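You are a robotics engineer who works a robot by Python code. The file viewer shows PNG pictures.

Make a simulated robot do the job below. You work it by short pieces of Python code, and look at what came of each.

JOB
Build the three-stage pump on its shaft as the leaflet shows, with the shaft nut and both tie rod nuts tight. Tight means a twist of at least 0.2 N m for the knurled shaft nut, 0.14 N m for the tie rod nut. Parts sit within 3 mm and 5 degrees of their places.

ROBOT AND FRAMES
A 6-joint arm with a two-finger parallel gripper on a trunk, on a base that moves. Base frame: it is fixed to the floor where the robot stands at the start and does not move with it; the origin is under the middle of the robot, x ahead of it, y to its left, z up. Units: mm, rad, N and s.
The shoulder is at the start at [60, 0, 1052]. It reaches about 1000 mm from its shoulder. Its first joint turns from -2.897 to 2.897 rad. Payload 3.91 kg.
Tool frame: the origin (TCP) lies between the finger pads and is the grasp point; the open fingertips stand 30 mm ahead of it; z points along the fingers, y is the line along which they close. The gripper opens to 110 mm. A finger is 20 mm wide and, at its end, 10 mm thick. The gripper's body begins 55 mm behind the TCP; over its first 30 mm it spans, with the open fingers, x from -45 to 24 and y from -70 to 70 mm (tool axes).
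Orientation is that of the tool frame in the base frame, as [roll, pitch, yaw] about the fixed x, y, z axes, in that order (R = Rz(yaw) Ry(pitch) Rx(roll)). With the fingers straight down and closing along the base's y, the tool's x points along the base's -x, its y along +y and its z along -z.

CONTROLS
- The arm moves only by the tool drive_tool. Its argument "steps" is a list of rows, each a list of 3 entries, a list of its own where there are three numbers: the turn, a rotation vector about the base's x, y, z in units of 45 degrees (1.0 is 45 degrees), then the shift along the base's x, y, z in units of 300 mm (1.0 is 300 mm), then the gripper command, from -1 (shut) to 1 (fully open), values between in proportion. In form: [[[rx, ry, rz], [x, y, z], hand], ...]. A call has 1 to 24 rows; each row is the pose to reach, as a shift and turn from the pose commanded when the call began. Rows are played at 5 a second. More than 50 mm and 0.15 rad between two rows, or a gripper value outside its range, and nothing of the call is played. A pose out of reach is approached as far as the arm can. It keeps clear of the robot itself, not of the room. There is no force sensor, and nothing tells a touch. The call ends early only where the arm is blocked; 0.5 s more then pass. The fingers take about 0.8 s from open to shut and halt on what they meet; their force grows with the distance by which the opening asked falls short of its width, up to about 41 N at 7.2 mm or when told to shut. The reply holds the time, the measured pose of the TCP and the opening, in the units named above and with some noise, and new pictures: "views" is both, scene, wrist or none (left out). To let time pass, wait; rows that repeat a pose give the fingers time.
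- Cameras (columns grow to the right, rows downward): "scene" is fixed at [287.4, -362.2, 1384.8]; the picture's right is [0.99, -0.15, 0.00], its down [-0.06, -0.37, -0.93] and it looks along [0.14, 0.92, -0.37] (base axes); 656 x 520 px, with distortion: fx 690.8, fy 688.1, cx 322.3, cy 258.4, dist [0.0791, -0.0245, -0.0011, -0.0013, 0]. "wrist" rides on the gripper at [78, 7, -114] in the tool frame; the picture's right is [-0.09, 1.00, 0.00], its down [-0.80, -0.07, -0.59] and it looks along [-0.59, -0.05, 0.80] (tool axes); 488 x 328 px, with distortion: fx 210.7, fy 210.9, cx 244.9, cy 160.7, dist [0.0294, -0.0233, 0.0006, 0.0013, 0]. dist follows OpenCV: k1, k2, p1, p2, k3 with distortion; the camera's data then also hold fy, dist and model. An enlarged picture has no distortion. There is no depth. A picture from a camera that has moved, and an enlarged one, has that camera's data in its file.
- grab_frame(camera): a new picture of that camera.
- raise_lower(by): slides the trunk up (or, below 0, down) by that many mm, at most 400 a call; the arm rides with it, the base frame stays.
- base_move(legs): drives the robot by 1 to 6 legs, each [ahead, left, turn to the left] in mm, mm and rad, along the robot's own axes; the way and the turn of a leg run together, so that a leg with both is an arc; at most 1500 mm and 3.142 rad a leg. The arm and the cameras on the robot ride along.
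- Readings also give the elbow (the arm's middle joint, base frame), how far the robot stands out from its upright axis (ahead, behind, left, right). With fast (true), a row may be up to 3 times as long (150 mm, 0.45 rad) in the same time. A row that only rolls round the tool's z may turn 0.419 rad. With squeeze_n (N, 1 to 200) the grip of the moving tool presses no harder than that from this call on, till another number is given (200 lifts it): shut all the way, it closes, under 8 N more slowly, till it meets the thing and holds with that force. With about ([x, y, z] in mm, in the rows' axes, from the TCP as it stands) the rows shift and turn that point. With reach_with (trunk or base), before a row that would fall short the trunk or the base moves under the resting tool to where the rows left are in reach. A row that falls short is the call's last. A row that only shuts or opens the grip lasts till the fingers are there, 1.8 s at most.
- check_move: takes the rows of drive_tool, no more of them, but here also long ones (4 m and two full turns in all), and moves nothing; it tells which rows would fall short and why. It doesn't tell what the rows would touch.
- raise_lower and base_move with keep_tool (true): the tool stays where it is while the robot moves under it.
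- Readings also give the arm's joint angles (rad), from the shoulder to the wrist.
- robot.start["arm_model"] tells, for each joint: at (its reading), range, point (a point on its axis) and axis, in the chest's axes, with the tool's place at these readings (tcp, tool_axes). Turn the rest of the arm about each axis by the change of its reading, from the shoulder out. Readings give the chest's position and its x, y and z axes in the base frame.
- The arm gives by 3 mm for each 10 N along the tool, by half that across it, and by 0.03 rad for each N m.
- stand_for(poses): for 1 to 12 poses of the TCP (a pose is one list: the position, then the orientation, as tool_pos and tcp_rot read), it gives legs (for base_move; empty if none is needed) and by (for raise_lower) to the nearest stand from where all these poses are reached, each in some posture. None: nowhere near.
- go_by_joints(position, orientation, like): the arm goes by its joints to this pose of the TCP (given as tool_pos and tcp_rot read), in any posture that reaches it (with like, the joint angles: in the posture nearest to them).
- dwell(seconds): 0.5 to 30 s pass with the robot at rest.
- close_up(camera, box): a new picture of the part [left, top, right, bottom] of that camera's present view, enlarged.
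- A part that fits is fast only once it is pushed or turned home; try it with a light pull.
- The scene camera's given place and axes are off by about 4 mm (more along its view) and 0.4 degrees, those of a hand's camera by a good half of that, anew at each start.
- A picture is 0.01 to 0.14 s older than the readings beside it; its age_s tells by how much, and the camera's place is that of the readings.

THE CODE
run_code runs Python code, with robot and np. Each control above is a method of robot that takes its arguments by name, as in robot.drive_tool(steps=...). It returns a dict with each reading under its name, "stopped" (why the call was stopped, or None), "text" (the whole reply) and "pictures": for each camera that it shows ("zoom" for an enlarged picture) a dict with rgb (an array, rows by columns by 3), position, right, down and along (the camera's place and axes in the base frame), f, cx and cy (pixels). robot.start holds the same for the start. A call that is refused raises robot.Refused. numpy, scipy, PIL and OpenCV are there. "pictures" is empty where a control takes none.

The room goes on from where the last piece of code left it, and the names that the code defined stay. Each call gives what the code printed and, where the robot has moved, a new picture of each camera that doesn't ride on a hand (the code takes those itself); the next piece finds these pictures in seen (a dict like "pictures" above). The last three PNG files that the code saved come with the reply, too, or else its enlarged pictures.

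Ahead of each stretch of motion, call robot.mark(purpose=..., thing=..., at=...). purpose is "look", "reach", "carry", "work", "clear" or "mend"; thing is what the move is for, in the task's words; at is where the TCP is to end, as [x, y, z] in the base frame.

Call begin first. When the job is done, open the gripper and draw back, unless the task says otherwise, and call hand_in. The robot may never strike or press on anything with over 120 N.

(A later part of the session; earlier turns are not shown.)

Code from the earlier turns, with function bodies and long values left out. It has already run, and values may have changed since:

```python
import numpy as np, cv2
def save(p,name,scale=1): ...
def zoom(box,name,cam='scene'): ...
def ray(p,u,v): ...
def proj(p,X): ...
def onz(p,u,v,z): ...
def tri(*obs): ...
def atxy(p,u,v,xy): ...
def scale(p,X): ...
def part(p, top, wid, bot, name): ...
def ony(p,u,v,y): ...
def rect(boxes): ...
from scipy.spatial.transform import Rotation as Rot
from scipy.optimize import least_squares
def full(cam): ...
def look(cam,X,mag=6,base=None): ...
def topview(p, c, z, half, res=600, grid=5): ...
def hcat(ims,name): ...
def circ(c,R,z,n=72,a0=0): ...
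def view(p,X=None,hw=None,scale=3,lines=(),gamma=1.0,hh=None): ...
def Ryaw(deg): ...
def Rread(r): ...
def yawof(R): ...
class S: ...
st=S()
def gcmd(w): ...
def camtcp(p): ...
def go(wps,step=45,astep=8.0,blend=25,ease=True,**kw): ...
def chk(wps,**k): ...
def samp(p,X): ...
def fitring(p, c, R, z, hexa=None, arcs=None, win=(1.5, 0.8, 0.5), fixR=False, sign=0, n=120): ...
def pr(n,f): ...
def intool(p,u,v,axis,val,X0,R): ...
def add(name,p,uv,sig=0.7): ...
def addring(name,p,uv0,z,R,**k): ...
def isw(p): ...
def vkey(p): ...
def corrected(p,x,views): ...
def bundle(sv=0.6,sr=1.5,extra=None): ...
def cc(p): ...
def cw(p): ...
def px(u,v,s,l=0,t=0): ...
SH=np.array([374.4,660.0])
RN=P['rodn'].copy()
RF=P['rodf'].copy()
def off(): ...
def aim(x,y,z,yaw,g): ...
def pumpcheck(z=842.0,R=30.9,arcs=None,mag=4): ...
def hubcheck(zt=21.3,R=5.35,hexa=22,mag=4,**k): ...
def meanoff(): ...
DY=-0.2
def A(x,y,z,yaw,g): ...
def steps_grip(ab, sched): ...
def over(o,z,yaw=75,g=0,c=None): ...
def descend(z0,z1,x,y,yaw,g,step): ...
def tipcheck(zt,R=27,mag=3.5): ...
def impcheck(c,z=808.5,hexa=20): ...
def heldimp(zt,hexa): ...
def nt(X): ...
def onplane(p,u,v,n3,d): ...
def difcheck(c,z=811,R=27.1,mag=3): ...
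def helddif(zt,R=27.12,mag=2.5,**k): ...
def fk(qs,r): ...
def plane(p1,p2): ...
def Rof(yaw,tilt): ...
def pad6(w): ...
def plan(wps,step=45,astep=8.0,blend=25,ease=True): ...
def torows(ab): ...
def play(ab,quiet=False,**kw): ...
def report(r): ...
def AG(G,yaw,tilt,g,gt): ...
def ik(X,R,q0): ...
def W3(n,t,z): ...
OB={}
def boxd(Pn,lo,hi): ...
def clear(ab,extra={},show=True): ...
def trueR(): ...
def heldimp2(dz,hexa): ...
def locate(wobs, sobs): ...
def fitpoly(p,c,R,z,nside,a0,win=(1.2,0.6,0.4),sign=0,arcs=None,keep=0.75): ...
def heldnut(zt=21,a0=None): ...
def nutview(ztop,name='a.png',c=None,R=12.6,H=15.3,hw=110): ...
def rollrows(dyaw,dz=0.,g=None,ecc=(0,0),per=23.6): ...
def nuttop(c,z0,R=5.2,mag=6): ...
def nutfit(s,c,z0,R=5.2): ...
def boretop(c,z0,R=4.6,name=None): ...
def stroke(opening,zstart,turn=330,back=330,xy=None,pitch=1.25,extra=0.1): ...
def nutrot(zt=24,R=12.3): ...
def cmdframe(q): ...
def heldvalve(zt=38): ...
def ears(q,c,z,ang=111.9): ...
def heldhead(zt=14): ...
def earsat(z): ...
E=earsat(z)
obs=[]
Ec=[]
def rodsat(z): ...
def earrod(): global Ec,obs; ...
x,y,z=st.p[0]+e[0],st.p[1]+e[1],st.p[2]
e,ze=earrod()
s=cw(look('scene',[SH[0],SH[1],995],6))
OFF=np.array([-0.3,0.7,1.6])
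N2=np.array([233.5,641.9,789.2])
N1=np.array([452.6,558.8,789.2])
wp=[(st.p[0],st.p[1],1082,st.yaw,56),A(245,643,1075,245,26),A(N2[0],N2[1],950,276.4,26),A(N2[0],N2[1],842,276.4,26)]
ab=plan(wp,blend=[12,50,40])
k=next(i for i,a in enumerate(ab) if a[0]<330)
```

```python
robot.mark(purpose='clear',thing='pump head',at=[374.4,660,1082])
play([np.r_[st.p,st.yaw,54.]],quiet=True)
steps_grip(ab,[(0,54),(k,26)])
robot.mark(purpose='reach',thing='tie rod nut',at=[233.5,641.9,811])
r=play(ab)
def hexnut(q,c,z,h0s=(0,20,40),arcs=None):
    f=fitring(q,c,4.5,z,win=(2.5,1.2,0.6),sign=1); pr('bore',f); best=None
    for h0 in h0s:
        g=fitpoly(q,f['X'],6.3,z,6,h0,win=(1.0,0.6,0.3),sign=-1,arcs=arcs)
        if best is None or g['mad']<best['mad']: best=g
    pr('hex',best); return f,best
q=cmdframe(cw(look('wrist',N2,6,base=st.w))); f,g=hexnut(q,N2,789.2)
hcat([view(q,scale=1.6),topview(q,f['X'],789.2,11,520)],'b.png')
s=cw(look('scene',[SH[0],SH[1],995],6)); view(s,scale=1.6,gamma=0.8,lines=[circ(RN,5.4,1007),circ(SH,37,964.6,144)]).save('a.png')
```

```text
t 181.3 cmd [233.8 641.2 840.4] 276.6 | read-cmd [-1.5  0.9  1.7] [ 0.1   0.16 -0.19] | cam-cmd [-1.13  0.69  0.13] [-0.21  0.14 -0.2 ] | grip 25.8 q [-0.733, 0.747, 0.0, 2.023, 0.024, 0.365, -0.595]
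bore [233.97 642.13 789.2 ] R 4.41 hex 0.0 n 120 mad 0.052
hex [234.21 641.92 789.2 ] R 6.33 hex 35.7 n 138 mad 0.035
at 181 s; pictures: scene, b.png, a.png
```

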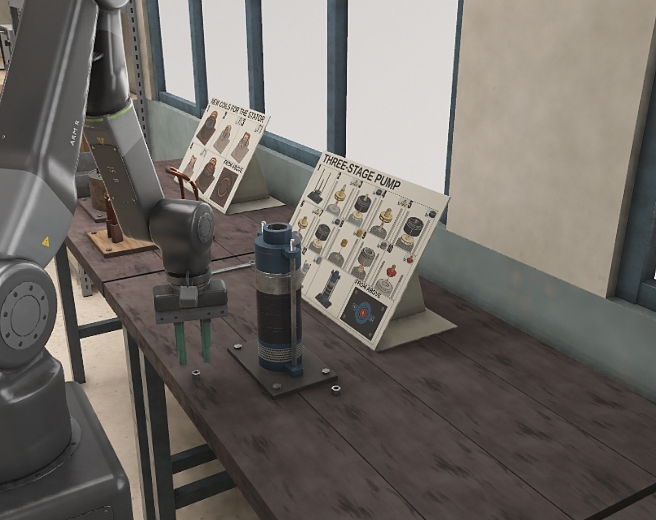

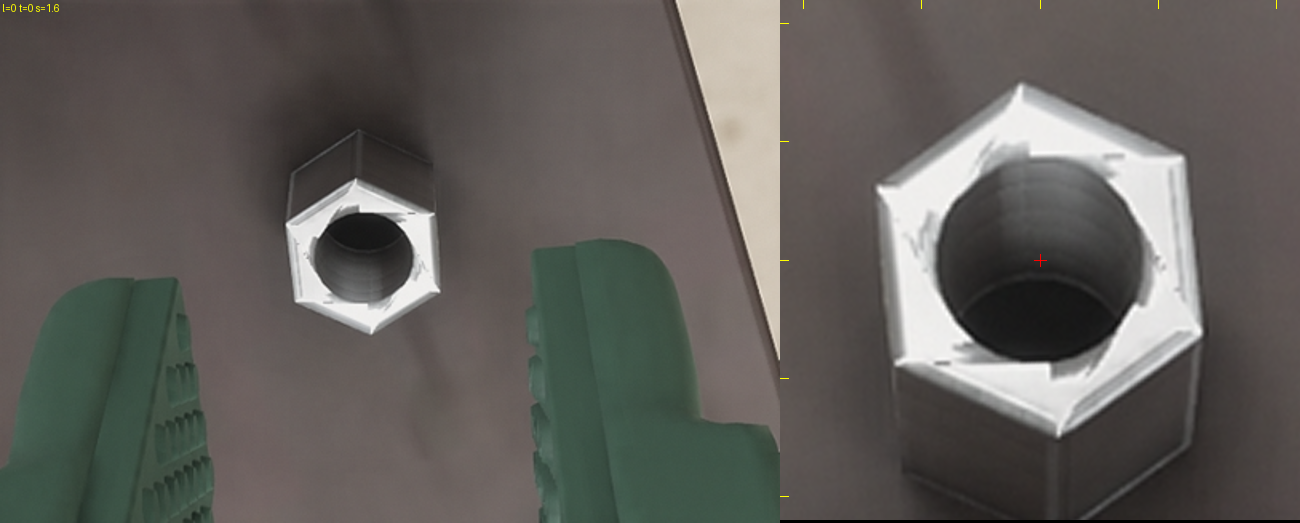

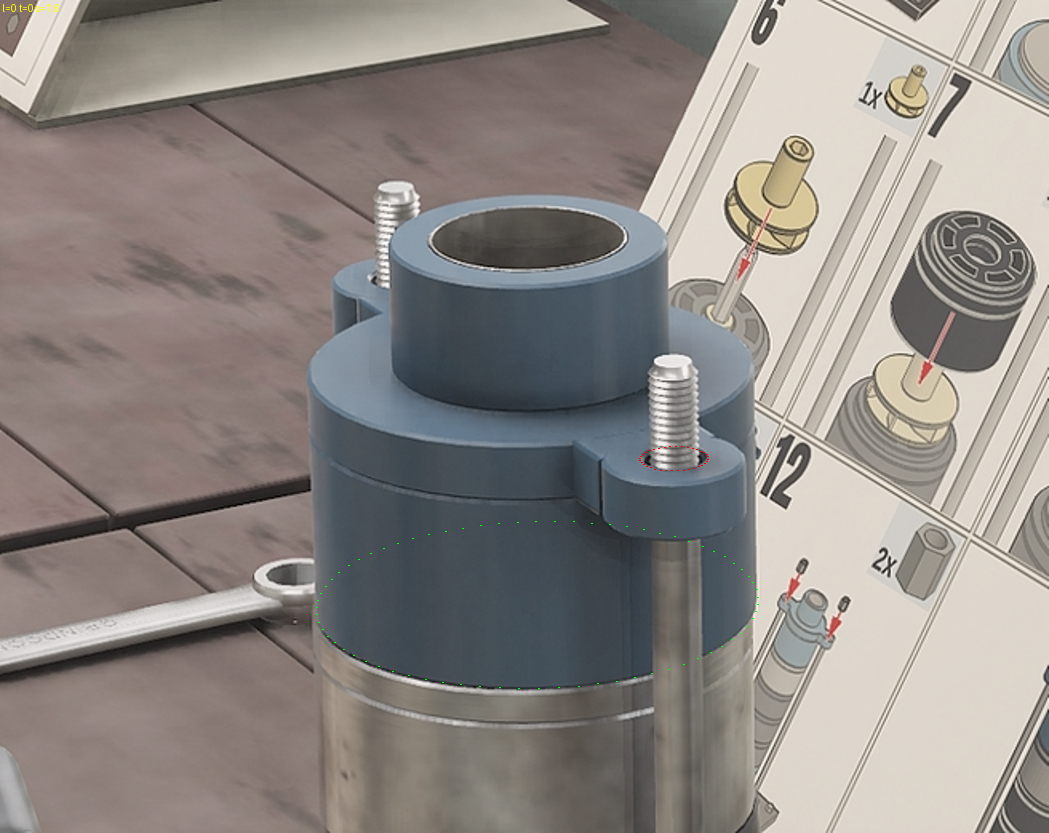

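```python
ab=plan([A(f['X'][0],f['X'][1],811.4,g['hex']%60+240,22)],step=22); steps_grip(ab,[(0,22)])
ab+=[np.r_[ab[-1][:4],0.]]
r=play(ab)
def heldhex(zt=22.2,mag=6):
    q=cw(look('wrist',st.p+[0,0,-zt],mag,base=st.w)); X=q['tcp']+q['Rt']@[0,0,zt]
    f=fitring(q,X,4.4,X[2],win=(2.0,1.0,0.5),sign=1); h=q['Rt'].T@(f['X']-q['tcp']); print('bore in tool',h,f['R'],f['mad']); return q,h
q,h=heldhex(); save(q,'c.png',1.6)
s=cw(look('scene',N2,6)); view(s,N2+[0,0,5],70,6).save('d.png')
assert 11<r['grip_width']<14 and np.hypot(*h[:2])<2
wp=[(st.p[0],st.p[1],960,st.yaw+15,0),A(270,665,1088,345,0),over(h,1092,394,c=RF),over(h,1081,394,c=RF)]
ab=plan(wp,blend=[60,50,8],step=42)
for a in ab: print(a)
w=clear(ab); assert min(v[0] for v in w.values())>8
robot.mark(purpose='carry',thing='tie rod nut',at=[float(RF[0]),float(RF[1]),1045])
r=play(ab)
q,h2=heldhex()
t=cw(look('wrist',[RF[0],RF[1],1036],6,base=st.w)); g=fitring(t,RF[:2]+(t['tcp']-st.p-OFF)[:2],3.0,1023.5+(t['tcp']-st.p-OFF)[2],win=(2,1.2,0.6,0.3),sign=-1); pr('rod',g)
view(t,scale=2,lines=[circ(g['X'],3,g['X'][2])]).save('b.png')
s=cw(look('scene',[RF[0],RF[1],1040],6)); zt=st.p[2]+OFF[2]
view(s,[RF[0],RF[1],1042],100,4.5,lines=[circ(RF,7.5,zt-22.2),circ(RF,7.5,zt-33),circ(RF,3,1023.5)]).save('a.png')
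print('rod - nut',g['X'][:2]-(t['tcp']+t['Rt']@h2)[:2])
```

```text
t 182.7 cmd [234.27 641.43 809.8 ] 275.9 | read-cmd [-1.47  1.17  2.  ] [-0.05 -0.1  -0.24] | cam-cmd [-0.72  0.69  0.97] [-0.1  -0.05 -0.24] | grip 12.0 q [-0.735, 0.838, 0.0, 2.019, 0.023, 0.274, -0.578]
bore in tool [-0.79 -0.24 22.2 ] 4.44 0.049
[234.27 641.43 826.56 277.57   0.     0.  ]
[234.27 641.43 860.08 280.92   0.     0.  ]
[234.29 641.44 901.99 285.13   0.     0.  ]
[236.42 642.79 943.2  291.71   0.     0.  ]
[240.66 645.48 974.01 299.69   0.     0.  ]
[245.51 648.56 997.69 307.67   0.     0.  ]
[ 250.69  651.85 1017.62  315.65    0.      0.  ]
[ 255.99  655.22 1036.19  323.63    0.      0.  ]
[ 262.04  658.87 1053.25  331.61    0.      0.  ]
[ 269.91  663.22 1066.6   339.6     0.      0.  ]
[ 279.51  668.25 1076.43  347.58    0.      0.  ]
[ 290.61  673.86 1083.21  355.56    0.      0.  ]
[ 303.13  680.01 1087.12  363.54    0.      0.  ]
[ 316.86  686.63 1088.55  371.52    0.      0.  ]
[ 330.98  693.41 1089.2   379.5     0.      0.  ]
[ 345.1   700.18 1089.85  387.49    0.      0.  ]
[ 354.51  704.69 1089.33  392.81    0.      0.  ]
[ 356.98  705.88 1079.4   394.2     0.      0.  ]
18 rows; near: {('rods', 'finger'): (np.float64(27.9), 17), ('stack', 'finger'): (np.float64(22.3), 17)} q min [-0.73  0.29  0.    1.44  0.01  0.34 -2.81] q max [-0.55  0.78  0.    2.02  0.02  1.24 -0.62]
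t 186.9 cmd [ 356.98  705.88 1079.4 ] 394.2 | read-cmd [-0.88 -0.28  1.7 ] [-0.03 -0.02 -0.17] | cam-cmd [-1.26 -0.5   0.46] [ 0.04 -0.18 -0.13] | grip 12.0 q [-0.55, 0.464, 0.0, 1.459, 0.01, 1.211, -2.81]
bore in tool [ 0.42  0.11 22.2 ] 5.25 0.234
rod [ 354.72  705.87 1022.36] R 2.99 hex 0.0 n 120 mad 0.017
rod - nut [-1.47  0.34]
at 187 s; pictures: scene, d.png, b.png, a.png
```

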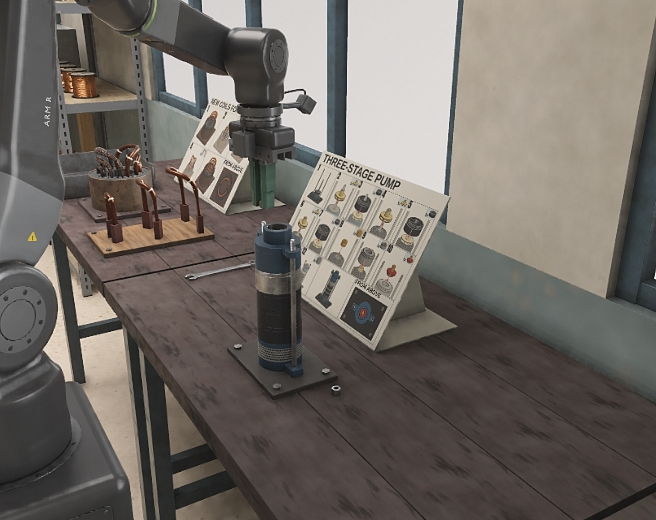

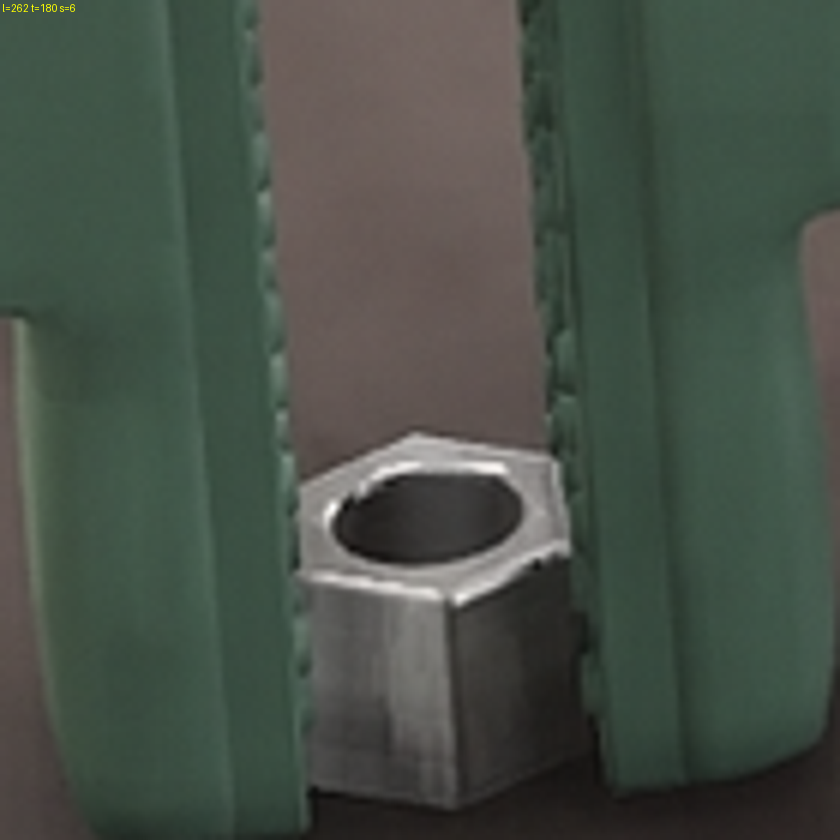

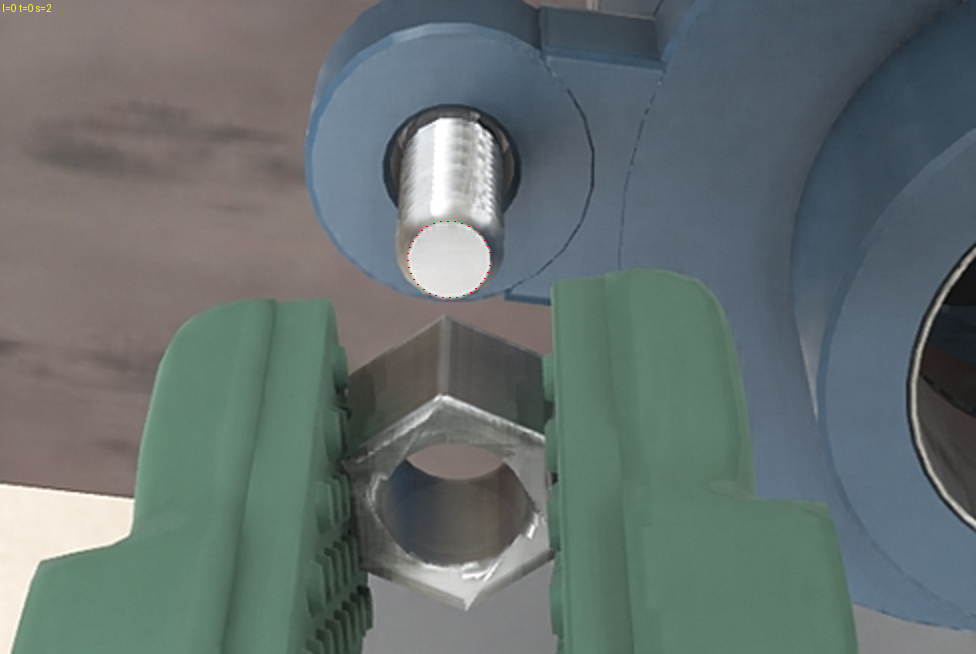

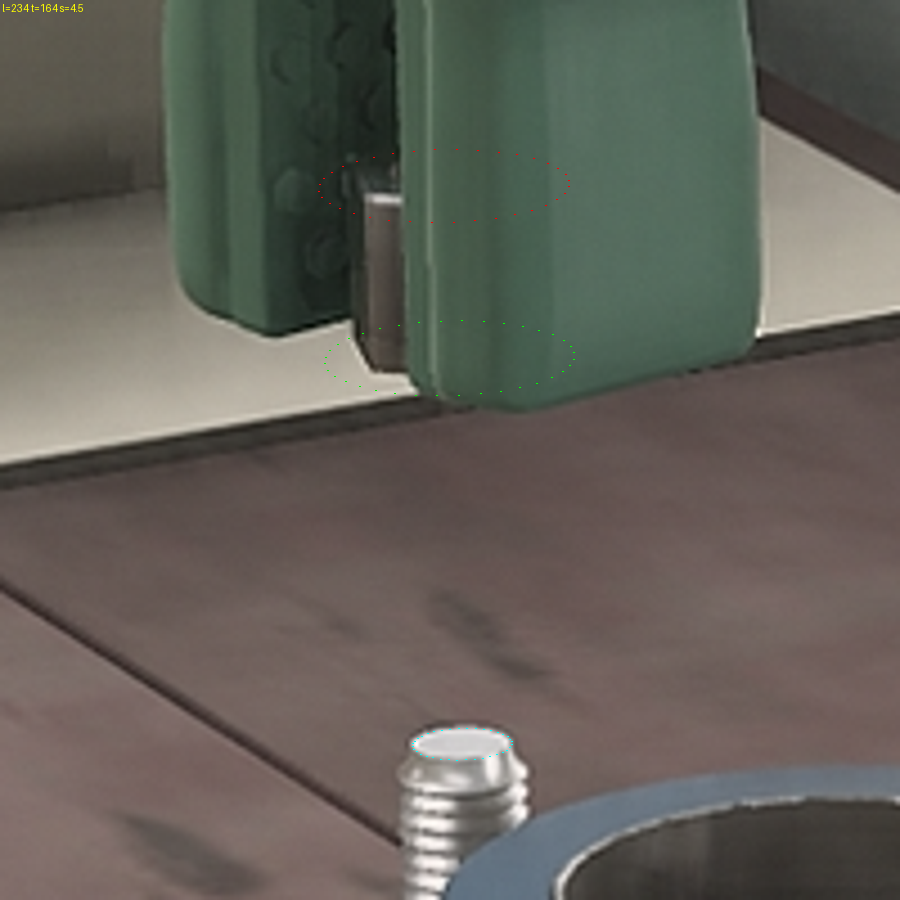

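```python
def fitnut(t,rod_uv,Rp,wv,s,sv,tilt=0,h0=(-0.3,-0.1,21.5),H=10.6):
    # wv, sv: lists of (uv, vertex angle from tool x in deg, depth below the nut's top)
    Rt=t['Rt']; Rn=Rt@Rot.from_euler('y',tilt,degrees=True).as_matrix()
    def pts(v,L): return np.array([t['tcp']+Rt@v[3:6]+Rn@[7.4*np.cos(np.radians(a)),-7.4*np.sin(np.radians(a)),d] for _,a,d in L])
    def res(v):
        d=v[:3]; out=[(proj(t,np.array(Rp)-d)[0]-rod_uv)*scale(t,Rp)/0.07]
        out.append(((proj(t,pts(v,wv))-[o[0] for o in wv])*scale(t,t['tcp'])/0.12).ravel())
        if sv: out.append(((proj(s,pts(v,sv)+d)-[o[0] for o in sv])*scale(s,t['tcp'])/0.2).ravel())
        return np.concatenate(out+[(t['tcp']+d-st.p-OFF)/1.0,(v[3:6]-h0)/[1,0.15,1.0]])
    o=least_squares(res,np.r_[0,0,0,h0]); X=t['tcp']+o.x[:3]; top=X+Rt@o.x[3:6]
    print('true-cmd',X-st.p,'nut in tool',o.x[3:6],'nut top',top,'rod-nut',np.array(Rp)[:2]-top[:2]); print('  res',o.fun.round(1)); return top,o.x[3:6]
wv=[(px(441,395,2),0,0.2),(px(466,607,2),180,0.2),(px(444,317,2),0,10.4),(px(345,463,2),60,0.2)]
sv=[(px(367,198,4.5,234,164),180,0.3),(px(369,370,4.5,234,164),180,10.4)]
top,h=fitnut(t,g['uv'],RF,wv,s,sv)
```

```text
true-cmd [-0.09 -0.07  1.55] nut in tool [-0.1  -0.04 21.2 ] nut top [ 356.84  705.8  1059.75] rod-nut [-0.96  0.53]
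  res [-0.3  0.4  0.7  0.5 -0.  -0.2  0.7  0.8 -1.1 -1.8 -1.3  1.3 -0.1 -1.8  0.2 -0.8 -0.1  0.2  0.4 -0.3]
at 187 s; pictures: none, as the robot has not moved
```

```python
e=RF[:2]-top[:2]; x,y,z=st.p[0]+e[0],st.p[1]+e[1],st.p[2]
r=play([np.array([x,y,z-dz_,st.yaw,0]) for dz_ in (6,16,22,25,28,32,35.5,37.5)])
def rodnut(Rp,name='b.png',zt=21.2):
    # the rod's tip in the tool frame gives the hand's true place
    t=cw(look('wrist',st.p+[0,0,-zt],6,base=st.w)); view(t,scale=2).save(name); return t
t=rodnut(RF)
s=cw(look('scene',[RF[0],RF[1],1020],6)); view(s,[RF[0],RF[1],1020],80,5.5,lines=[circ(RF,7.5,top[2]-37.5),circ(RF,7.5,top[2]-48.1)]).save('a.png')
```

```text
t 188.7 cmd [ 356.02  706.41 1041.9 ] 394.2 | read-cmd [-0.22 -0.11  2.7 ] [-0.06  0.03 -0.28] | cam-cmd [-1.42 -0.54  2.34] [-0.09 -0.1  -0.26] | grip 12.0 q [-0.553, 0.508, 0.0, 1.511, 0.01, 1.117, -2.806]
at 189 s; pictures: scene, b.png, a.png
```

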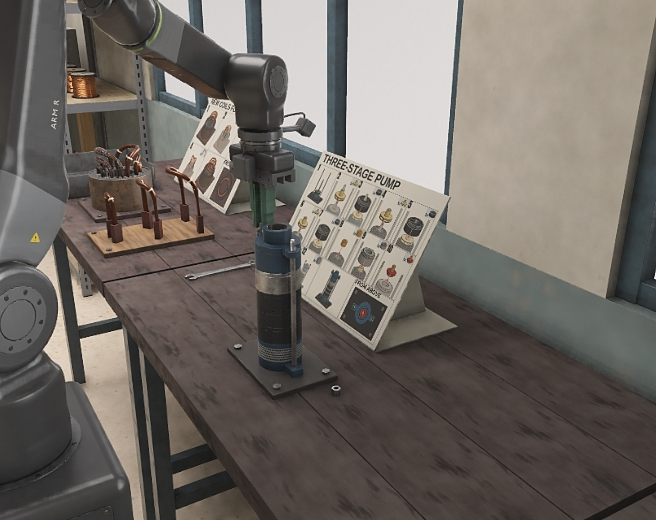

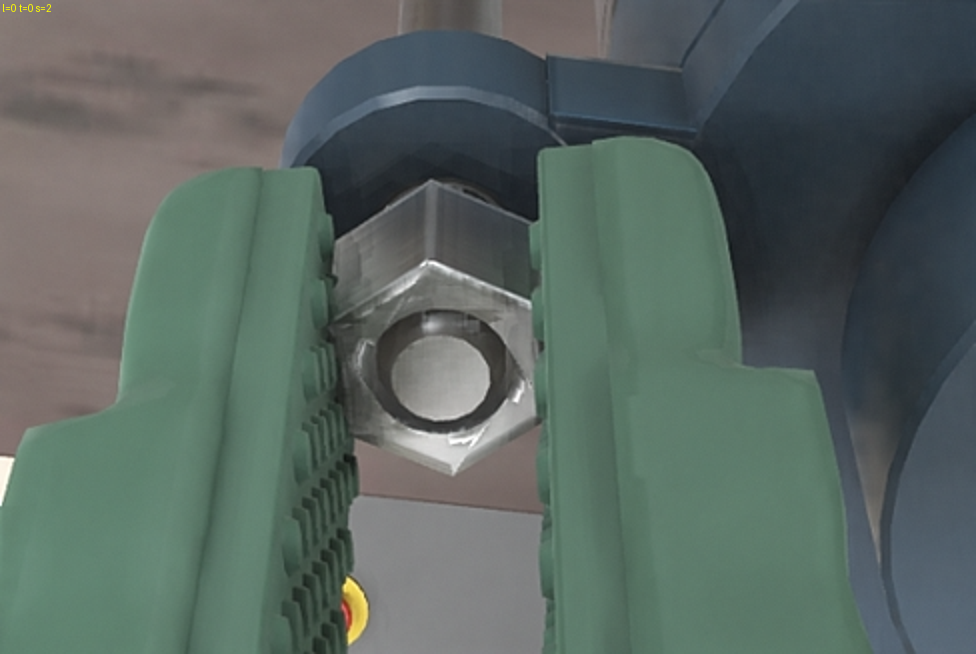

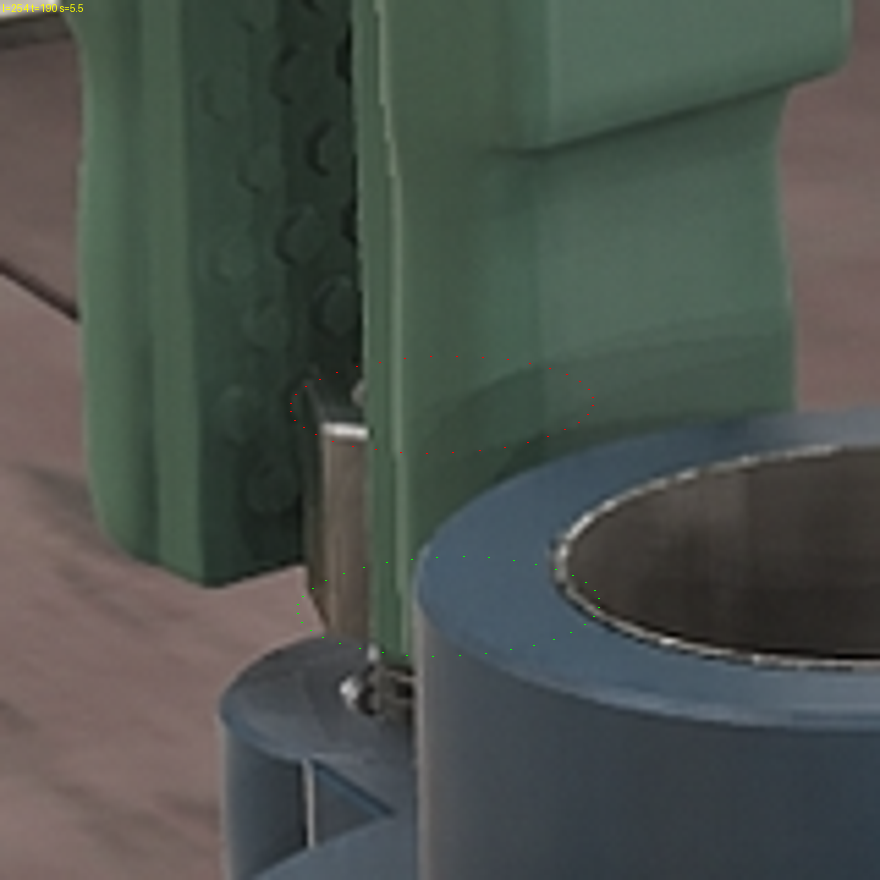

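```python
robot.mark(purpose='work',thing='tie rod nut',at=[float(RF[0]),float(RF[1]),1040])
r=play(rollrows(-330,-1.7,0))
def tienut(Rp,ztop,name):
    s=cw(look('scene',[Rp[0],Rp[1],1018],6)); return view(s,[Rp[0],Rp[1],1018],55,6,gamma=0.85,lines=[circ(Rp,7.4,ztop),circ(Rp,3,1023.5)])
def wv_():
    t=cw(look('wrist',st.p+[0,0,-21],6,base=st.w)); return view(t,t['tcp']+t['Rt']@[0,0,22],110,3)
i1=[tienut(RF,1021.65,''),wv_()]
xy=(st.p[0]-0.2,st.p[1])
r=stroke(21.,st.p[2]+0.4,turn=300,back=300,xy=xy)
i2=[tienut(RF,1020.6,''),wv_()]
hcat(i1,'a.png'); hcat(i2,'b.png')
```

```text
t 192.0 cmd [ 356.02  706.41 1040.2 ] 64.2 | read-cmd [-0.52  0.99  2.9 ] [-0.19 -0.01 -0.43] | cam-cmd [ 0.14 -0.1   2.03] [-0.14 -0.19 -0.4 ] | grip 12.0 q [-0.555, 0.511, 0.0, 1.511, 0.009, 1.115, 2.957]
t 199.4 cmd [ 355.82  706.41 1039.46] 64.2 | read-cmd [-0.92  0.79  1.84] [-0.22  0.21 -0.43] | cam-cmd [ 0.65 -0.68  1.69] [-0.21  0.01 -0.31] | grip 11.9 q [-0.555, 0.513, 0.0, 1.513, 0.009, 1.114, 2.957]
at 199 s; pictures: scene, a.png, b.png
```

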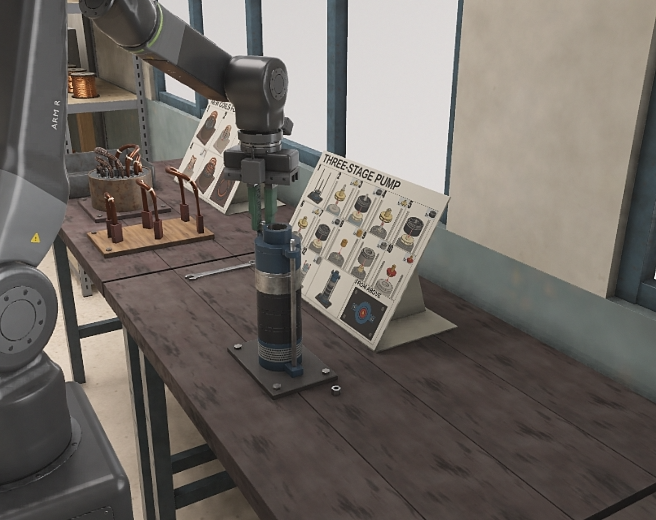

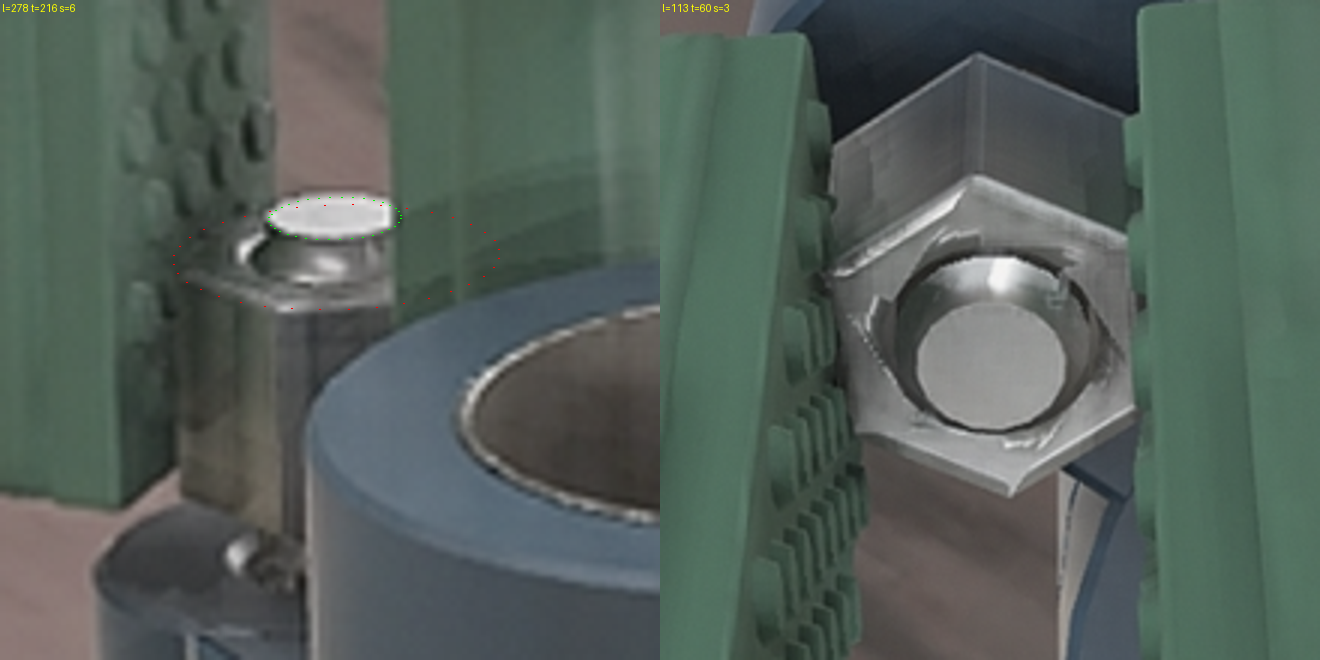

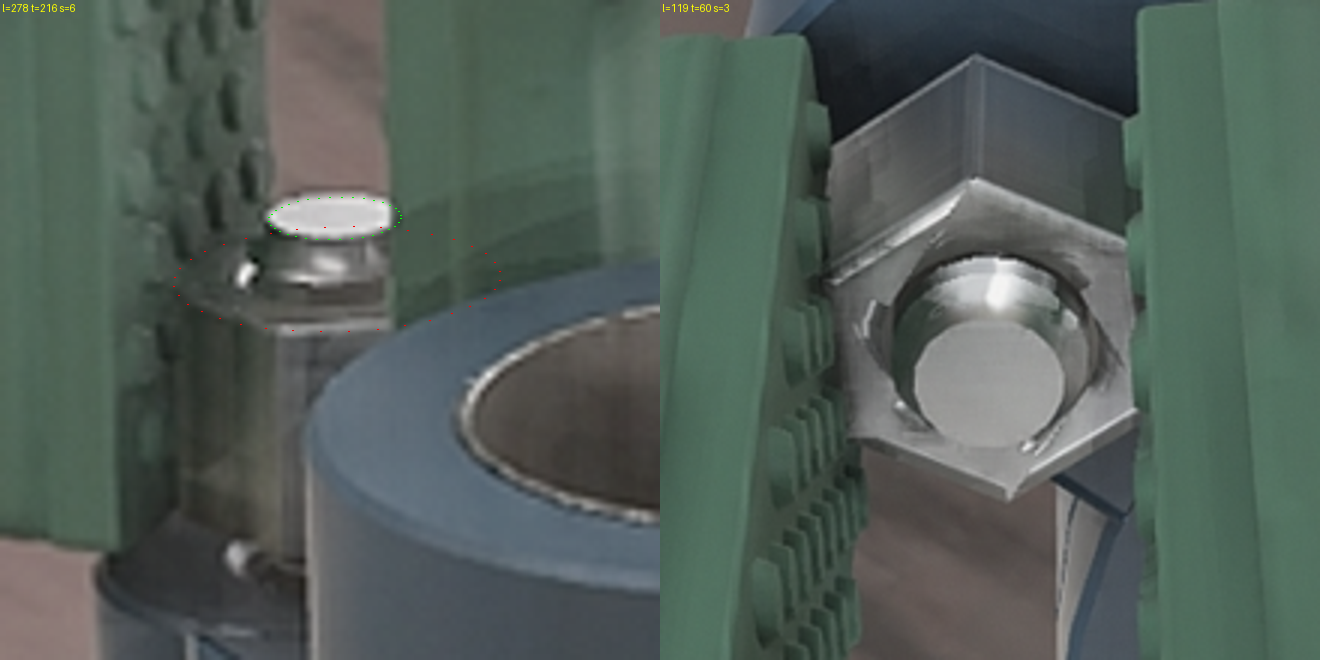

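```python
r=stroke(21.,1039.6,turn=300,back=300)
r=stroke(21.,1039.0,turn=300,back=300)
i1=[tienut(RF,1018.5,''),wv_()]
r=stroke(21.,1038.5,turn=180,back=180)
i2=[tienut(RF,1017.9,''),wv_()]
hcat(i1,'a.png'); hcat(i2,'b.png')
```

```text
t 206.9 cmd [ 355.82  706.41 1038.46] 64.2 | read-cmd [ 0.08 -0.71  2.04] [-0.17  0.04 -0.43] | cam-cmd [-0.49 -0.57  1.32] [-0.08 -0.01 -0.39] | grip 12.0 q [-0.555, 0.515, 0.0, 1.513, 0.01, 1.11, 2.957]
t 214.4 cmd [ 355.82  706.41 1037.86] 64.2 | read-cmd [-0.72  1.19  1.54] [-0.29  0.18 -0.66] | cam-cmd [-0.43  0.81 -0.32] [-0.19  0.03 -0.53] | grip 11.8 q [-0.555, 0.515, 0.0, 1.517, 0.009, 1.108, 2.96]
t 220.0 cmd [ 355.82  706.41 1037.78] 64.2 | read-cmd [-0.62  0.59  1.22] [-0.35  0.07 -0.37] | cam-cmd [ 0.75 -1.15  2.2 ] [-0.24 -0.01 -0.33] | grip 12.1 q [-0.555, 0.517, 0.0, 1.515, 0.007, 1.108, 2.958]
at 220 s; pictures: scene, a.png, b.png
```

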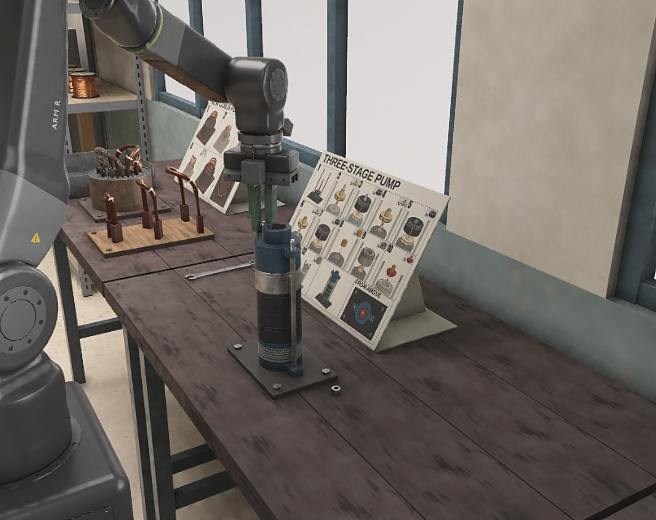

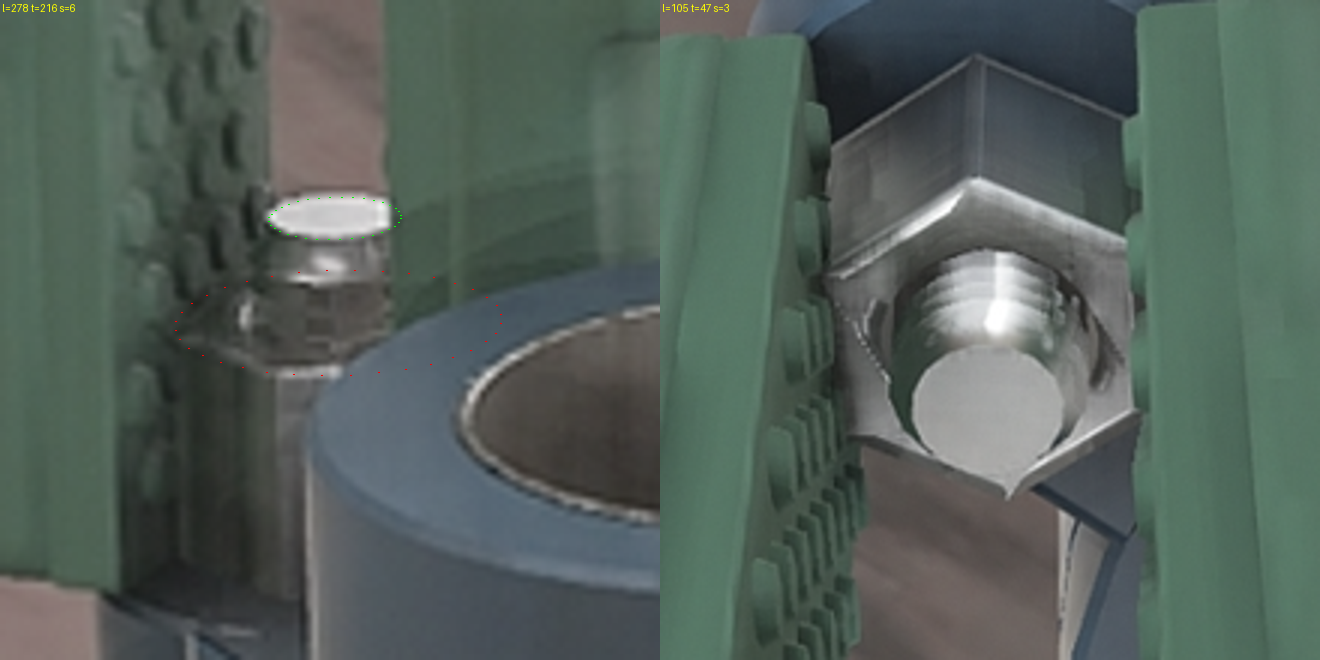

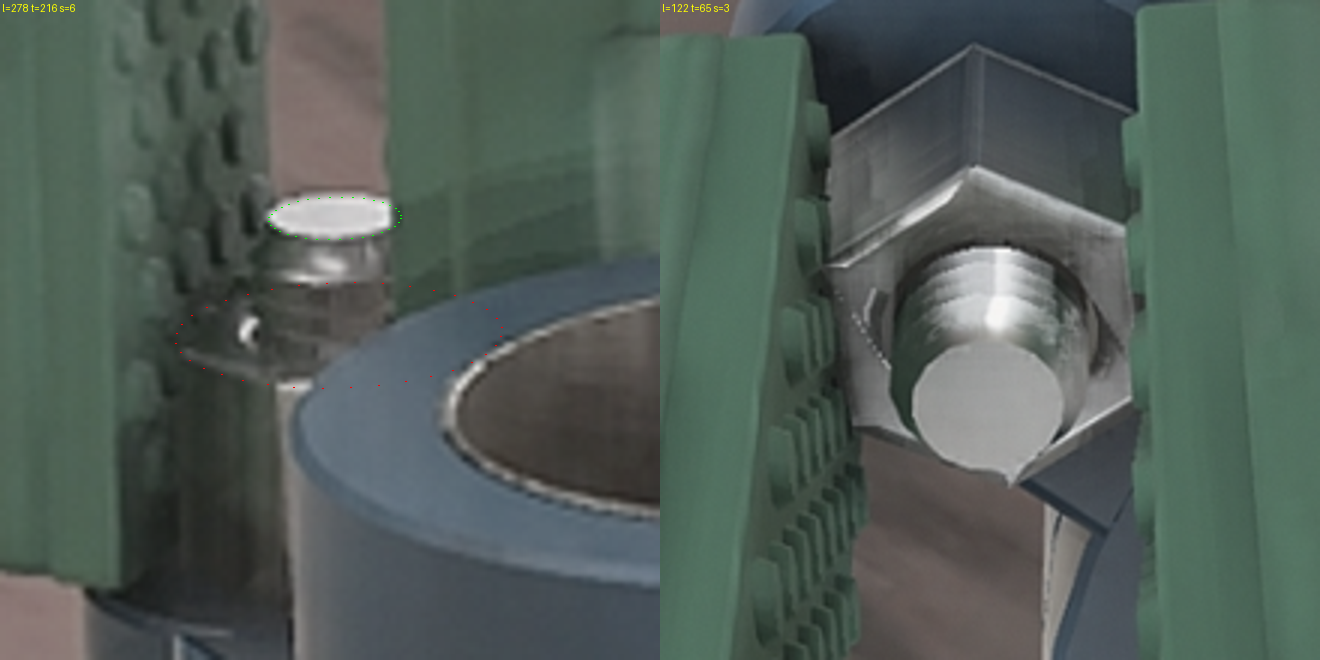

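```python
s=cw(look('scene',[SH[0],SH[1],995],6)); view(s,scale=1.9,gamma=0.8,lines=[circ(RN,5.4,1007),circ(SH,37,964.6,144)]).save('a.png')
t=cw(look('wrist',st.p+[0,0,-30],3,base=st.w)); view(t,scale=2,gamma=0.8).save('b.png')
```

```text
at 220 s; pictures: a.png, b.png
```

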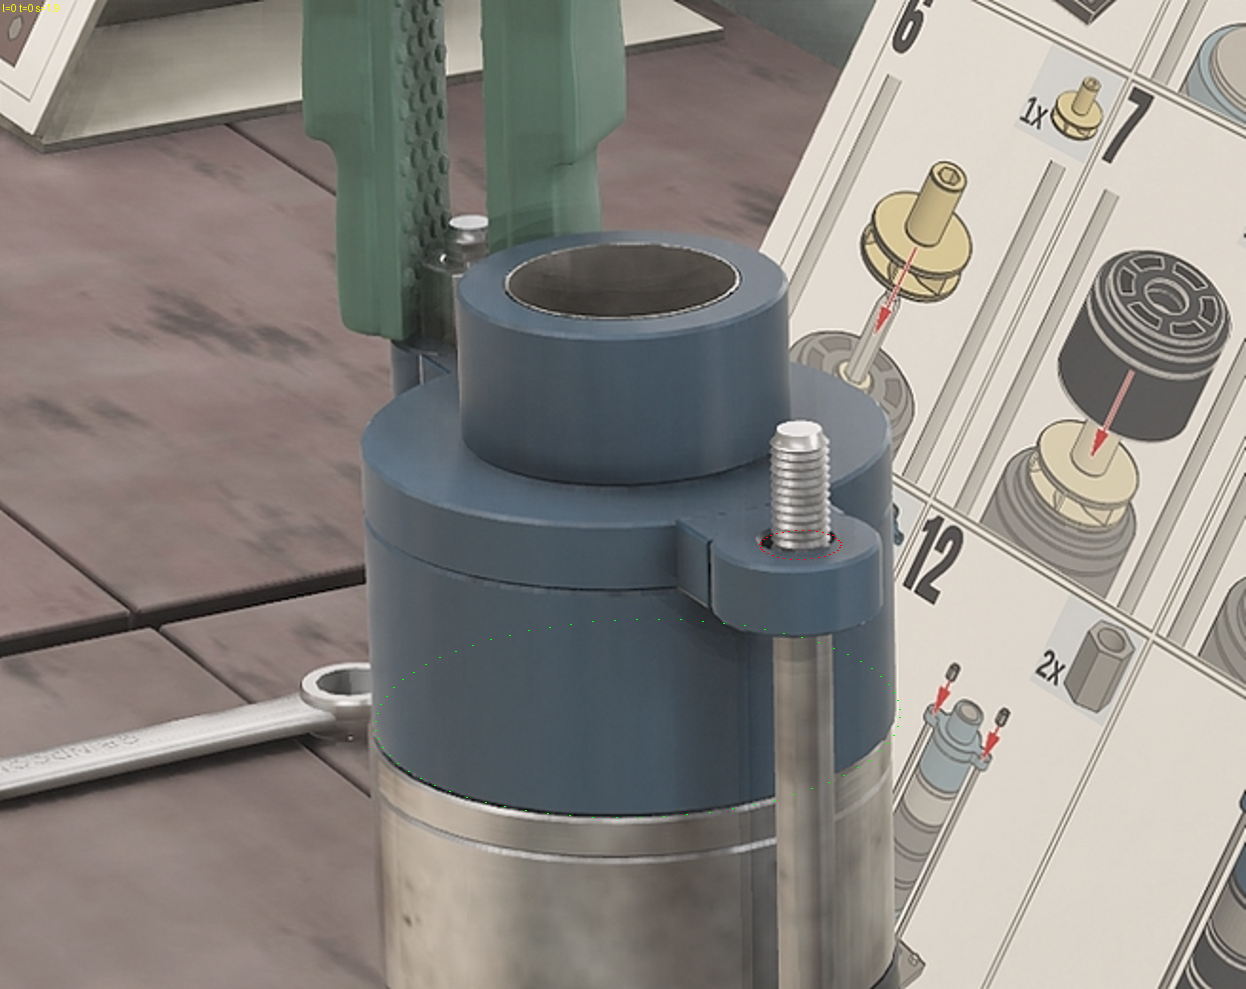

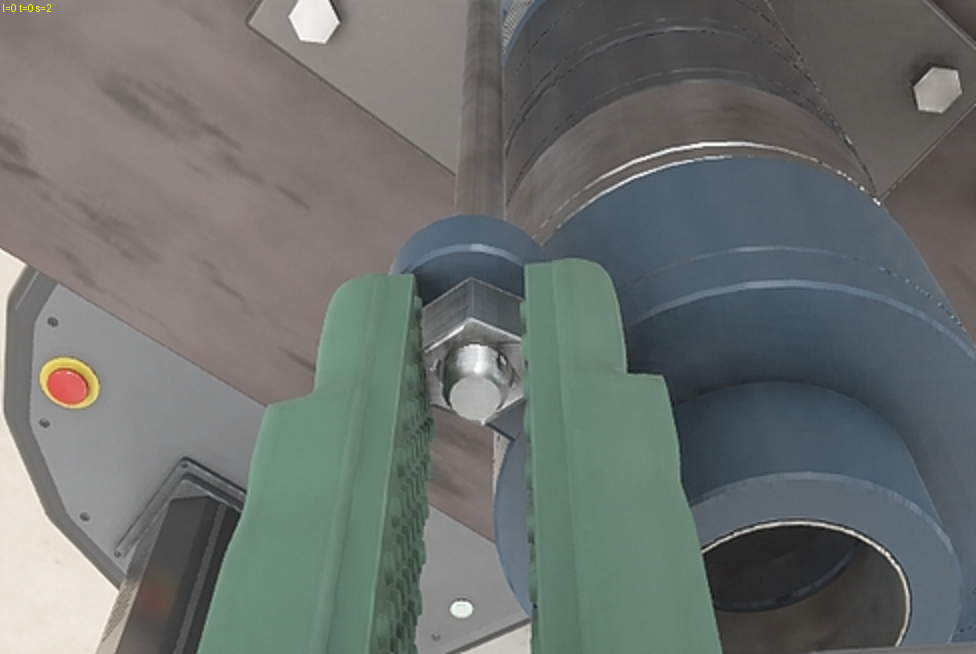

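```python
OFF=np.array([-0.3,0.3,1.5])
GT=(0,0,26)
def pathfor(yp,th):
    xd=np.array([np.cos(np.radians(yp)),np.sin(np.radians(yp)),0])*np.sign(th if th else 1)
    wp=[(st.p[0],st.p[1],1085,st.yaw,21,0),np.r_[np.array([470,590,1085])-OFF,st.yaw+(yp-st.yaw)*0.55,26,th*0.6],AG(np.r_[N1[:2],930]+xd*22,yp,th,26,GT),AG(np.r_[N1[:2],814]+xd*5,yp,th,26,GT)]
    ab=plan(wp,blend=[15,60,40]); steps_grip(ab,[(0,21),(5,26)]); return ab,AG(np.r_[N1[:2],785.8],yp,th,22,GT)
for yp,th in ((173.8,0),(173.8,-10),(173.8,-13),(353.8,10),(113.8,-12),(233.8,-12)):
    ab,fin=pathfor(yp,th); print(yp,th); clear(ab+[fin])
```

```text
173.8 0
20 rows; near: {('rods', 'finger'): (np.float64(6.0), 0), ('rods', 'body'): (np.float64(20.2), 15), ('rods', 'ring'): (np.float64(27.0), 15), ('rods', 'cam'): (np.float64(20.0), 19), ('rods', 'wrist'): (np.float64(27.2), 16), ('rods', 'fork'): (np.float64(0.0), 18), ('stack', 'finger'): (np.float64(6.2), 0), ('stack', 'body'): (np.float64(12.7), 15), ('stack', 'ring'): (np.float64(21.5), 16), ('stack', 'cam'): (np.float64(13.5), 17), ('stack', 'wrist'): (np.float64(21.1), 17), ('stack', 'fork'): (np.float64(0.0), 19)} q min [-0.55  0.46  0.    1.41  0.01  0.56  0.65] q max [-0.18  0.93  0.    1.68  0.02  1.24  2.95]
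173.8 -10
20 rows; near: {('rods', 'finger'): (np.float64(6.0), 0), ('rods', 'cam'): (np.float64(20.0), 16), ('rods', 'fork'): (np.float64(20.2), 19), ('stack', 'finger'): (np.float64(6.2), 0), ('stack', 'cam'): (np.float64(12.6), 18), ('stack', 'fork'): (np.float64(24.0), 19)} q min [-0.55  0.45  0.    1.39  0.01  0.8   0.5 ] q max [-0.11  0.97  0.    1.51  0.15  1.23  2.95]
173.8 -13
20 rows; near: {('rods', 'finger'): (np.float64(6.0), 0), ('rods', 'cam'): (np.float64(20.0), 19), ('rods', 'fork'): (np.float64(29.9), 19), ('stack', 'finger'): (np.float64(6.2), 0), ('stack', 'cam'): (np.float64(14.0), 17), ('stack', 'fork'): (np.float64(34.1), 19)} q min [-0.55  0.45  0.    1.37  0.01  0.87  0.47] q max [-0.09  0.99  0.    1.49  0.18  1.25  2.95]
353.8 10
42 rows; near: {('rods', 'finger'): (np.float64(6.0), 0), ('rods', 'fork'): (np.float64(20.2), 41), ('stack', 'finger'): (np.float64(6.2), 0), ('stack', 'fork'): (np.float64(24.0), 41)} q min [-0.55  0.46  0.    1.43 -0.05  0.8  -2.64] q max [-0.1   0.97  0.    1.51  0.18  1.24  2.95]
113.8 -12
13 rows; near: {('rods', 'finger'): (np.float64(6.0), 0), ('rods', 'cam'): (np.float64(19.1), 12), ('rods', 'fork'): (np.float64(29.7), 12), ('stack', 'finger'): (np.float64(6.2), 0), ('stack', 'cam'): (np.float64(15.1), 10), ('stack', 'fork'): (np.float64(29.6), 12)} q min [-0.55  0.45  0.    1.44  0.01  0.65  1.31] q max [-0.03  0.94  0.    1.59  0.37  1.22  2.95]
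233.8 -12
27 rows; near: {('rods', 'finger'): (np.float64(6.0), 0), ('rods', 'body'): (np.float64(20.6), 23), ('rods', 'wrist'): (np.float64(27.0), 26), ('rods', 'fork'): (np.float64(5.2), 26), ('stack', 'finger'): (np.float64(6.2), 0), ('stack', 'body'): (np.float64(13.5), 22), ('stack', 'wrist'): (np.float64(20.0), 24), ('stack', 'fork'): (np.float64(0.0), 26)} q min [-0.55  0.45  0.    1.34 -0.08  0.82 -0.29] q max [-0.18  0.99  0.    1.53  0.12  1.32  2.95]
at 220 s; pictures: none, as the robot has not moved
```

```python
yp,th=353.8,10
xd=np.array([np.cos(np.radians(yp)),np.sin(np.radians(yp)),0])
p0=st.p.copy(); y0=st.yaw; via=np.array([478,580,1070.])
ab=[np.r_[p0+[0,0,14],y0,21,0],np.r_[p0+[0,0,34],y0+5,21,0]]
n=12
for i in range(1,n+1):
    u=i/n; P_=(1-u)**2*(p0+[0,0,42])+2*u*(1-u)*np.array([430,640,1105.])+u*u*via
    ab.append(np.r_[P_,y0+5+(yp-DY-8-y0-5)*u,21 if i<6 else 26,0])
sv_=(st.p.copy(),st.yaw,st.g); st.p=ab[-1][:3].copy(); st.yaw=ab[-1][3]; st.g=26
ab2=plan([AG(np.r_[N1[:2],930]+xd*22,yp,th,26,GT),AG(np.r_[N1[:2],814]+xd*5,yp,th,26,GT)],blend=50)
st.p,st.yaw,st.g=sv_
for a in ab+ab2: print(a)
w=clear(ab+ab2+[AG(np.r_[N1[:2],785.8],yp,th,22,GT)])
robot.mark(purpose='clear',thing='tie rod nut',at=[float(RF[0]),float(RF[1]),1075])
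play([np.r_[st.p,st.yaw,21.]],quiet=True)
robot.mark(purpose='reach',thing='second tie rod nut',at=[457,558,811])
def rows_big(ab):
    out=[]
    for a in ab:
        # turn from the commanded pose, as a rotation vector that may pass half a turn
        Rr=Rot.from_matrix(Rof(a[3],a[5])@Rof(st.yaw,st.tilt).T).as_rotvec(); out.append(Rr)
    return out
r=play(ab,quiet=True); r=play(ab2)
q=cmdframe(cw(look('wrist',N1,6,base=st.w))); f,g=hexnut(q,N1,789.2)
hcat([view(q,scale=1.6),topview(q,f['X'],789.2,11,520)],'b.png')
s=cw(look('scene',[430,590,950],2.2)); view(s,scale=1.6).save('a.png')
```

```text
[ 355.82  706.41 1051.78   64.2    21.      0.  ]
[ 355.82  706.41 1071.78   69.2    21.      0.  ]
[ 368.    695.39 1083.56   92.27   21.      0.  ]
[ 379.82  684.45 1086.51  115.33   21.      0.  ]
[ 391.27  673.61 1088.62  138.4    21.      0.  ]
[ 402.36  662.85 1089.9   161.47   21.      0.  ]
[ 413.09  652.18 1090.34  184.53   21.      0.  ]
[ 423.45  641.6  1089.94  207.6    26.      0.  ]
[ 433.45  631.11 1088.71  230.67   26.      0.  ]
[ 443.09  620.71 1086.64  253.73   26.      0.  ]
[ 452.36  610.4  1083.74  276.8    26.      0.  ]
[ 461.27  600.18 1079.99  299.87   26.      0.  ]
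[ 469.82  590.04 1075.42  322.93   26.      0.  ]
[ 478.  580. 1070.  346.   26.    0.]
[ 478.16  576.88 1055.16  347.02   26.      1.28]
[ 478.48  570.64 1025.48  349.07   26.      3.84]
[478.71 563.09 988.33 351.56  26.     6.95]
[477.09 558.12 950.8  353.26  26.     9.07]
[473.23 556.38 913.14 353.97  26.     9.97]
[467.82 556.88 875.62 354.    26.    10.  ]
[464.18 557.27 850.61 354.    26.    10.  ]
[462.36 557.47 838.11 354.    26.    10.  ]
23 rows; near: {('rods', 'finger'): (np.float64(6.0), 0), ('rods', 'fork'): (np.float64(20.2), 22), ('stack', 'finger'): (np.float64(6.2), 0), ('stack', 'fork'): (np.float64(24.0), 22)} q min [-0.55  0.46  0.    1.39  0.01  0.8  -2.64] q max [-0.11  0.97  0.    1.51  0.15  1.25  2.95]
Traceback (most recent call last):
  File "code88", line 24, in <module>
    r=play(ab,quiet=True); r=play(ab2)
  File "code40", line 35, in play
    ch=[pad6(a) for a in ab[i:i+24]]; r=robot.drive_tool(steps=torows(ch),**kw)
                                        ~~~~~~~~~~~~~~~~^^^^^^^^^^^^^^^^^^^^^^^
Refused: row 3 steps farther than a row can; nothing moved
at 221 s; pictures: scene
```

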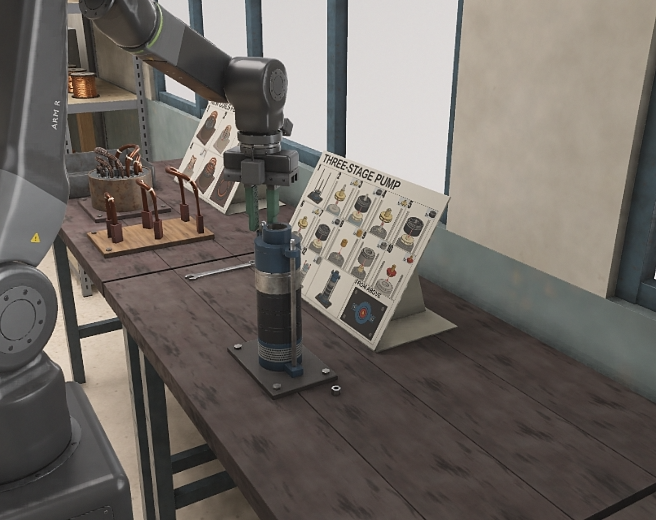

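```python
yp,th=113.8,-12
ab,fin=pathfor(yp,th)
for a in ab: print(a)
w=clear(ab+[fin])
robot.mark(purpose='reach',thing='second tie rod nut',at=[455,554,811])
r=play(ab)
q=cmdframe(cw(look('wrist',N1,6,base=st.w))); f,g=hexnut(q,N1,789.2)
hcat([view(q,scale=1.6),topview(q,f['X'],789.2,11,520)],'b.png')
s=cw(look('scene',[430,590,930],2.2)); view(s,scale=1.6).save('a.png')
```

```text
[ 355.82  706.41 1055.64   64.2    21.      0.  ]
[ 364.28  697.78 1084.71   66.22   21.     -0.53]
[ 395.54  665.91 1084.48   73.67   21.     -2.5 ]
[ 426.81  634.04 1084.07   81.12   21.     -4.46]
[ 453.16  603.54 1076.21   88.79   21.     -6.42]
[ 466.35  578.12 1051.32   96.52   26.     -8.24]
[ 466.8   558.62 1011.94  103.92   26.     -9.85]
[464.74 542.29 970.49 110.61  26.   -11.28]
[462.32 537.62 926.34 113.85  26.   -11.97]
[459.71 543.06 882.11 114.    26.   -12.  ]
[457.97 547.   852.66 114.    26.   -12.  ]
[457.1  548.98 837.93 114.    26.   -12.  ]
13 rows; near: {('rods', 'finger'): (np.float64(6.0), 0), ('rods', 'cam'): (np.float64(19.1), 12), ('rods', 'fork'): (np.float64(29.6), 12), ('stack', 'finger'): (np.float64(6.2), 0), ('stack', 'cam'): (np.float64(15.1), 10), ('stack', 'fork'): (np.float64(29.6), 12)} q min [-0.55  0.44  0.    1.43  0.01  0.65  1.31] q max [-0.03  0.93  0.    1.59  0.37  1.22  2.95]
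t 223.8 cmd [457.1  548.98 837.93] 114.0 | read-cmd [-1.3   1.12  0.87] [-0.07  0.25 -0.33] | cam-cmd [-0.06  0.42  0.15] [ 0.17  0.16 -0.34] | grip 26.1 q [-0.061, 0.878, 0.0, 1.592, 0.347, 0.698, 1.328]
bore [452.86 559.26 789.2 ] R 4.39 hex 0.0 n 120 mad 0.02
hex [452.94 559.53 789.2 ] R 6.34 hex -5.6 n 138 mad 0.063
at 224 s; pictures: scene, b.png, a.png
```

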